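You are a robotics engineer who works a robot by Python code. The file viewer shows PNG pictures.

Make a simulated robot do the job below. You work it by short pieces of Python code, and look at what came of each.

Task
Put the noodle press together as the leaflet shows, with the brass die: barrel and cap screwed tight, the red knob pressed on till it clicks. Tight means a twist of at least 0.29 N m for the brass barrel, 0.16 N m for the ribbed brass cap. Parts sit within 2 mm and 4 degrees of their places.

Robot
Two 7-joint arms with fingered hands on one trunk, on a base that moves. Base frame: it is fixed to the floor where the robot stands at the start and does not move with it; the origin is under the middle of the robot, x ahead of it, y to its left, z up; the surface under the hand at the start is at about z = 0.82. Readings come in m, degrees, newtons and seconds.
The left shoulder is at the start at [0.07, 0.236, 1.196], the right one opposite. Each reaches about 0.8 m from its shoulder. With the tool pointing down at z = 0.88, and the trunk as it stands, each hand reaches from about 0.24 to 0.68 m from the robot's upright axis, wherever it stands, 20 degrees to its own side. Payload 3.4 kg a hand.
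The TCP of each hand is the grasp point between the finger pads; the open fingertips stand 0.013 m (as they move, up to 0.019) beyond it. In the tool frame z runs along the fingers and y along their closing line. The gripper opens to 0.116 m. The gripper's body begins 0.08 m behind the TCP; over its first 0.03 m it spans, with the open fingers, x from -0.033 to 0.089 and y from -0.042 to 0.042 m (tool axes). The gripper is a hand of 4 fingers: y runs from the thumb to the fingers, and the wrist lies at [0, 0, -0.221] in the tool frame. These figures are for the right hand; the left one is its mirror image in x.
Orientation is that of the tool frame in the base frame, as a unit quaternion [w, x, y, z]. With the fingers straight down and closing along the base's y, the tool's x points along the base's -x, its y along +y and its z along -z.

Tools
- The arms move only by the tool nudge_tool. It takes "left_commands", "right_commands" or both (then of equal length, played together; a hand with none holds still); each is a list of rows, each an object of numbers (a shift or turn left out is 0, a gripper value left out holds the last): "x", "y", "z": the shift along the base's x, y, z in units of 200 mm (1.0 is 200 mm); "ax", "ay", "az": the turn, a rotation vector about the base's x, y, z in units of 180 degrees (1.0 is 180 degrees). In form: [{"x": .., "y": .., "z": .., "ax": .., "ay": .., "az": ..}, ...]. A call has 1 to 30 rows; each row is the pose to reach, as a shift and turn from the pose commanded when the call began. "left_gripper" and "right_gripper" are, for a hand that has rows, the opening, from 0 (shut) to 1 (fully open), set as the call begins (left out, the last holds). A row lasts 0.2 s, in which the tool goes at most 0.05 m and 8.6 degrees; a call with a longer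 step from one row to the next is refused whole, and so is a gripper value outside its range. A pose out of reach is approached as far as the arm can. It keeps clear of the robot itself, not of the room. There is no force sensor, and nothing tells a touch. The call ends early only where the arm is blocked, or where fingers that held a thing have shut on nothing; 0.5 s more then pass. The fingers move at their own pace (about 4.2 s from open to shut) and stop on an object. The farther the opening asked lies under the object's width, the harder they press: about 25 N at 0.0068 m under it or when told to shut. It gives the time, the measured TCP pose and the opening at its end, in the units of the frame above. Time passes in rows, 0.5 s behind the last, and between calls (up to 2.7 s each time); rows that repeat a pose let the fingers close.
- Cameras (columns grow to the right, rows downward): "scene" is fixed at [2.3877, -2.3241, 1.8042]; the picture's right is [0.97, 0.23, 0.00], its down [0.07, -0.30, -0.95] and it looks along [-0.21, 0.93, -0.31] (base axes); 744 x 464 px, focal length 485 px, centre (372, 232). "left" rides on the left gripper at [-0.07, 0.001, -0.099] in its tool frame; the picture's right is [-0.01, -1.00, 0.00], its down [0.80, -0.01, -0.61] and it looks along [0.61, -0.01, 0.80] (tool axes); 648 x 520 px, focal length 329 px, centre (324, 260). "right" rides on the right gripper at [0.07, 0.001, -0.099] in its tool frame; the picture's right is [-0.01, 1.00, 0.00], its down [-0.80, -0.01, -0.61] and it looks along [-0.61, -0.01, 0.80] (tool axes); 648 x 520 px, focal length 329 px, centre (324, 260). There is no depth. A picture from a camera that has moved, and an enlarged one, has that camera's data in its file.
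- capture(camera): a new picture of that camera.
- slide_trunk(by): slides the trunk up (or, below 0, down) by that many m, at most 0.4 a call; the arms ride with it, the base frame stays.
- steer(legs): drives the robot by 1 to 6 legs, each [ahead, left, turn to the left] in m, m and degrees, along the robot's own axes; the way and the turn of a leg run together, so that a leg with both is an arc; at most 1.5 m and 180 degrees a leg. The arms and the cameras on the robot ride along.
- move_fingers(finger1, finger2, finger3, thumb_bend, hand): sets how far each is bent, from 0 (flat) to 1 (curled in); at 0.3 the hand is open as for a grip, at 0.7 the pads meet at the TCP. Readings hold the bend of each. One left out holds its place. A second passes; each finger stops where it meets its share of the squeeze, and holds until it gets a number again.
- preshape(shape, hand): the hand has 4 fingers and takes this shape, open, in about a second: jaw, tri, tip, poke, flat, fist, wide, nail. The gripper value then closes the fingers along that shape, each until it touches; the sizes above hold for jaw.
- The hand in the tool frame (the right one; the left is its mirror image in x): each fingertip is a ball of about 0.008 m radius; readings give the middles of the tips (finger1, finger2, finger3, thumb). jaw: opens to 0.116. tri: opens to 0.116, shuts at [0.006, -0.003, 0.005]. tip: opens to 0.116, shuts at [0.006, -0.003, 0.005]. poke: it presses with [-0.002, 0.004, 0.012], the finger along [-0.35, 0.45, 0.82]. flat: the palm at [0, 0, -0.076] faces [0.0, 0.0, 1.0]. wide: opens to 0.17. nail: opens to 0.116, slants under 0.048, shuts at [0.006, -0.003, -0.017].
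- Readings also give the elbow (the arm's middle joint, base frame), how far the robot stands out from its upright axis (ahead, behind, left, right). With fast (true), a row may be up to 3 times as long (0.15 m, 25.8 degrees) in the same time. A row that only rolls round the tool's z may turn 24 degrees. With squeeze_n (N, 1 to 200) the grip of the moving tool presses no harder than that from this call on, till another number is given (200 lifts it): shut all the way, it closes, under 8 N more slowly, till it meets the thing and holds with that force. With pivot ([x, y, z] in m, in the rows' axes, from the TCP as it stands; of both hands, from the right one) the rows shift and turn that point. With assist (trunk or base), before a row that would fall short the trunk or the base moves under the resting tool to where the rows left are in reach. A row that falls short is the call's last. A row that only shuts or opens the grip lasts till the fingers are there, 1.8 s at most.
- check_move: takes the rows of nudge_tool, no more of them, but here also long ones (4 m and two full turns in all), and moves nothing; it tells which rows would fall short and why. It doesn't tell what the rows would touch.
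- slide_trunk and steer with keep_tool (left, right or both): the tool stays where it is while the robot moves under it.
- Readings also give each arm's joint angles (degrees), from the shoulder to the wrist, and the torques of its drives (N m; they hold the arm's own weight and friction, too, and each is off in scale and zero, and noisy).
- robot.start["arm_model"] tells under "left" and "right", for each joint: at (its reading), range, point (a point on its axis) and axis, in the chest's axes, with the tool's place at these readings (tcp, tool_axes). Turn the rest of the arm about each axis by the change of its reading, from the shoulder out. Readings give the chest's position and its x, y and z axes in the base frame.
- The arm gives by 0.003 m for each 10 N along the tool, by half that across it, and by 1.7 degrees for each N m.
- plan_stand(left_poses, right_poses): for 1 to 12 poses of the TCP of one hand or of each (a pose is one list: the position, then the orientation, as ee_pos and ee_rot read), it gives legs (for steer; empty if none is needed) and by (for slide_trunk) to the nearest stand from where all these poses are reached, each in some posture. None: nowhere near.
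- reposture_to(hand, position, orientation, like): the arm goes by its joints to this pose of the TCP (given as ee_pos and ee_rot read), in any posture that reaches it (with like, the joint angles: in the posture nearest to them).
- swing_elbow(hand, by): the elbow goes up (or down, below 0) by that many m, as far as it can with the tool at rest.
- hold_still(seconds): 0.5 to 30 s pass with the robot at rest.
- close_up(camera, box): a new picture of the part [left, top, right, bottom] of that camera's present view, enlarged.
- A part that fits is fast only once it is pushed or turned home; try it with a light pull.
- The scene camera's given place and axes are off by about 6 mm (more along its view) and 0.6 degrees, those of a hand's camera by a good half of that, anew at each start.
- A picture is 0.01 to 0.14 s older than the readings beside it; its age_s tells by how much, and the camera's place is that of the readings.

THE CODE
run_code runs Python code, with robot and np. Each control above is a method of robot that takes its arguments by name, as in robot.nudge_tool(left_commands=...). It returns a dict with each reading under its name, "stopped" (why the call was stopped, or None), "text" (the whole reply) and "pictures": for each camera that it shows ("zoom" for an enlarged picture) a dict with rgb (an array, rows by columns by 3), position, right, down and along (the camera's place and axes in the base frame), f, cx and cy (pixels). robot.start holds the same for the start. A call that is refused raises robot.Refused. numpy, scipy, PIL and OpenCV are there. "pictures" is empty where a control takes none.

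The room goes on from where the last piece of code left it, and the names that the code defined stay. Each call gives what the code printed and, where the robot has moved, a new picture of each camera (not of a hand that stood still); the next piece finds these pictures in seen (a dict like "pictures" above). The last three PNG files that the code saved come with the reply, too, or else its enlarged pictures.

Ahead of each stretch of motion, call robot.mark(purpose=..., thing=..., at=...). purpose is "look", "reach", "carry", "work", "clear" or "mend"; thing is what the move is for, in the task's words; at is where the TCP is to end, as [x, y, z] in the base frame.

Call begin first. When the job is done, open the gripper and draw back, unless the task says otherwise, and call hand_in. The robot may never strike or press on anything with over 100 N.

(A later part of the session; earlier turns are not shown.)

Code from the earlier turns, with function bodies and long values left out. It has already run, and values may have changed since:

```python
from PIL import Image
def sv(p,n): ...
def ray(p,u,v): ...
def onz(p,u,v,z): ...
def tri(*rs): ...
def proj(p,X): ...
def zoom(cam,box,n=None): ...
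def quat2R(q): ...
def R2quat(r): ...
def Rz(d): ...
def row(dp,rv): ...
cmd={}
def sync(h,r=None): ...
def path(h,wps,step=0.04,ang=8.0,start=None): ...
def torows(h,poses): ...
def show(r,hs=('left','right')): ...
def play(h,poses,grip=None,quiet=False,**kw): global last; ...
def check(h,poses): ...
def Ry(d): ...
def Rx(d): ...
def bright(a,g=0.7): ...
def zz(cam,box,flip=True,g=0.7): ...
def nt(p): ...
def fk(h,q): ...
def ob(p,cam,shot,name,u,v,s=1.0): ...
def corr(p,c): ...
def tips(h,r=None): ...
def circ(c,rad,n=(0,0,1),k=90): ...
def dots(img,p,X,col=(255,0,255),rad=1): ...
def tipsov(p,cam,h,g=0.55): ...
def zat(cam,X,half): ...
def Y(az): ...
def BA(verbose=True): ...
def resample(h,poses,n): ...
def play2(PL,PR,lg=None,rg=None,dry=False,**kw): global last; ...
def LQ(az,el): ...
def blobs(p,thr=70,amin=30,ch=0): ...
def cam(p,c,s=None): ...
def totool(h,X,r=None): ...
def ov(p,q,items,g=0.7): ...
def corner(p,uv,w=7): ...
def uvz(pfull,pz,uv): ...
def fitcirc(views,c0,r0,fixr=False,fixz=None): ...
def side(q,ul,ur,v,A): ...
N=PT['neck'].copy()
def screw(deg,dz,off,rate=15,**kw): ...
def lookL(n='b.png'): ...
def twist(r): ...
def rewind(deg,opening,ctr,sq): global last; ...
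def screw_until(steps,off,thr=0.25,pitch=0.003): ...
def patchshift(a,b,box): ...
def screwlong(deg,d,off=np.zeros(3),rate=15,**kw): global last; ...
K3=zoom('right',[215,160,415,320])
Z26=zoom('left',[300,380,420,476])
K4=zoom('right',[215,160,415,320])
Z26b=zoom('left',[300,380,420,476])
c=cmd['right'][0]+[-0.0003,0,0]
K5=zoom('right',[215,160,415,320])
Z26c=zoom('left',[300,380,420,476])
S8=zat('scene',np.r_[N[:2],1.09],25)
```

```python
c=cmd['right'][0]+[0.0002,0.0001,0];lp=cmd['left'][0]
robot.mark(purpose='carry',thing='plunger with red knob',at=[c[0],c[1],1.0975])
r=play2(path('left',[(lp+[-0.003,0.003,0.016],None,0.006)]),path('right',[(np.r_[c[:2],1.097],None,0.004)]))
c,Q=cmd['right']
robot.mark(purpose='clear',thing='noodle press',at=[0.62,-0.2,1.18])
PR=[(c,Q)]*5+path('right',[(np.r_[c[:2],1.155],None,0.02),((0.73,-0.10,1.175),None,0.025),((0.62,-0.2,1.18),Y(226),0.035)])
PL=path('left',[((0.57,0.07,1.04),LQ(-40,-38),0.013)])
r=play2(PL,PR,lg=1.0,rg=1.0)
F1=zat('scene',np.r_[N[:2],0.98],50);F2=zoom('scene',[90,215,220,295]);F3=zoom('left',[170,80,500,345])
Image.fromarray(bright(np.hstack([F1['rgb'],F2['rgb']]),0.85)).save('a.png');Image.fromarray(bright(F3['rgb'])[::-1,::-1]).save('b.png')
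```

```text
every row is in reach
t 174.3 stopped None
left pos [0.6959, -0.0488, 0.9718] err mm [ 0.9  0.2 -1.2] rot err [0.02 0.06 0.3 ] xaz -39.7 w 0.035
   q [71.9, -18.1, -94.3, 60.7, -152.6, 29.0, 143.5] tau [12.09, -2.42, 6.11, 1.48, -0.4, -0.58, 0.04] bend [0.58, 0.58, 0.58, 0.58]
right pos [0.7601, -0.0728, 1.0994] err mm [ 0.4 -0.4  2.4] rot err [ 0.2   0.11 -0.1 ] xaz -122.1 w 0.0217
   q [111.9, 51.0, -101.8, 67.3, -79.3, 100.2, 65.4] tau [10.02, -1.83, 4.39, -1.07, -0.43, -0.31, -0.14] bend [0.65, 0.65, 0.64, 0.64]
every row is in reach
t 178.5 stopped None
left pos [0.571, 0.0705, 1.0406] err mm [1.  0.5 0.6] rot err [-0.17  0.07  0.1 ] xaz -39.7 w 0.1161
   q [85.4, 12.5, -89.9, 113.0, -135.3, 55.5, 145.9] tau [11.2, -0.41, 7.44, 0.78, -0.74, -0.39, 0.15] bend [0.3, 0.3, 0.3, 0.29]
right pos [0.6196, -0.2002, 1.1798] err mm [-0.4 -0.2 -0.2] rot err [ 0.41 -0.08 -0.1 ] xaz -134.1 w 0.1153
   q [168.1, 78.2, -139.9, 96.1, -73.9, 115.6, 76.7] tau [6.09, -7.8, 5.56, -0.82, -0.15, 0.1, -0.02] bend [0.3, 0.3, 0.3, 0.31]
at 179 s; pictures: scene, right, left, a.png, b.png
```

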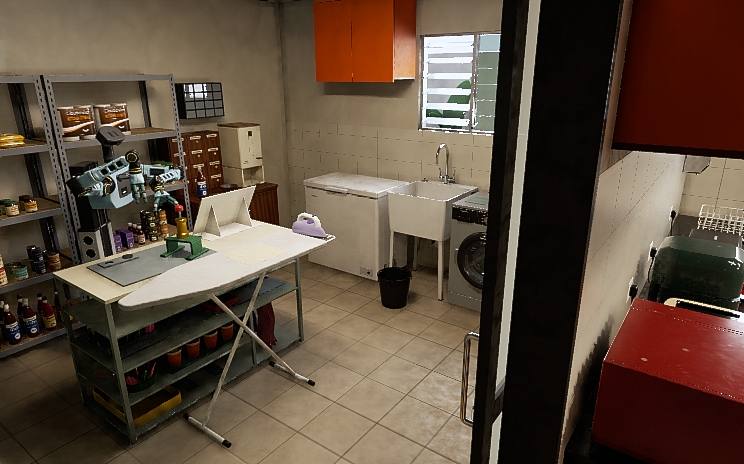

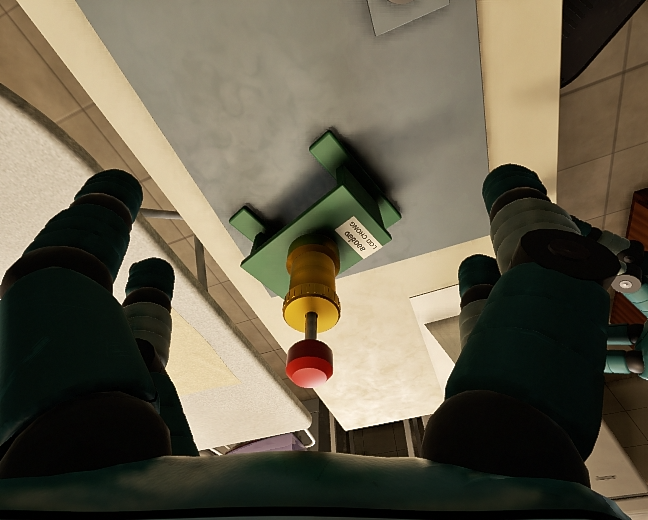

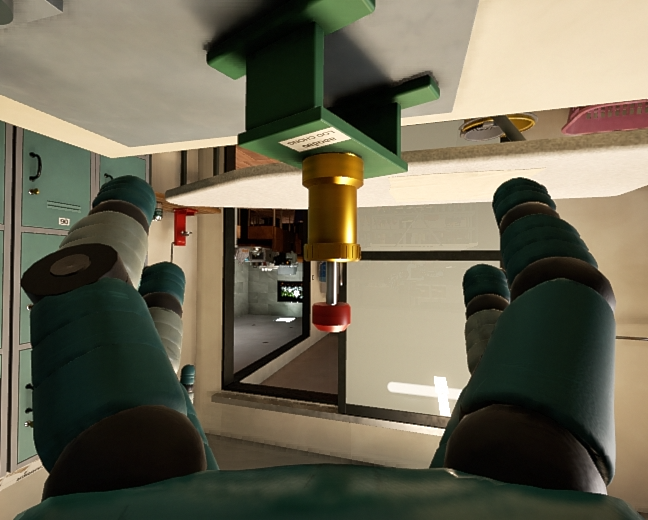

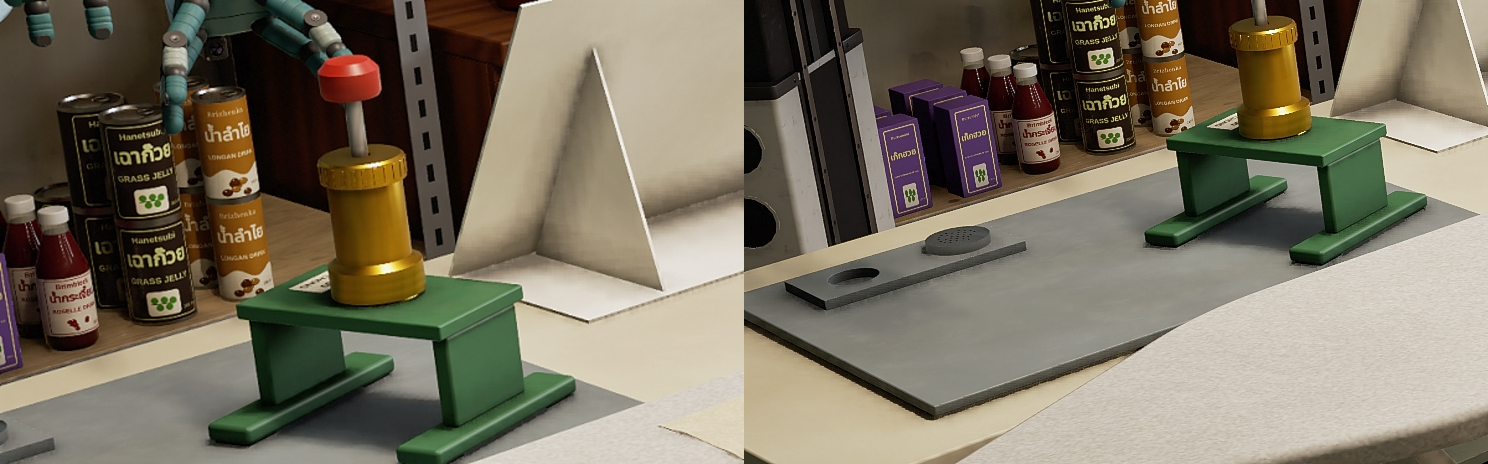

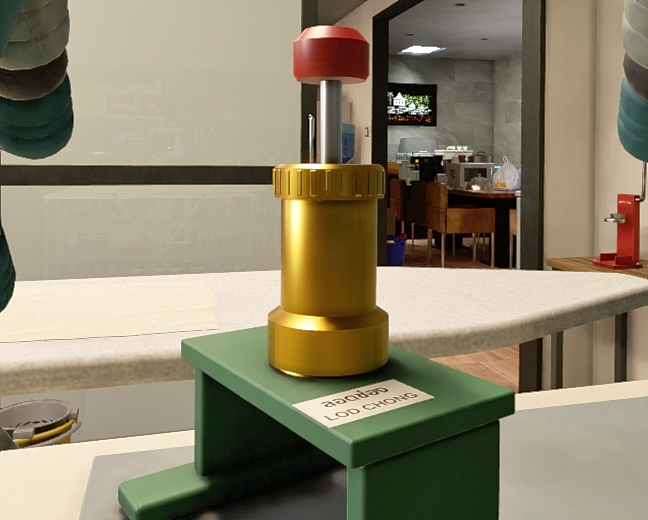

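Request:
hand_in()

```text
Handed in.
```

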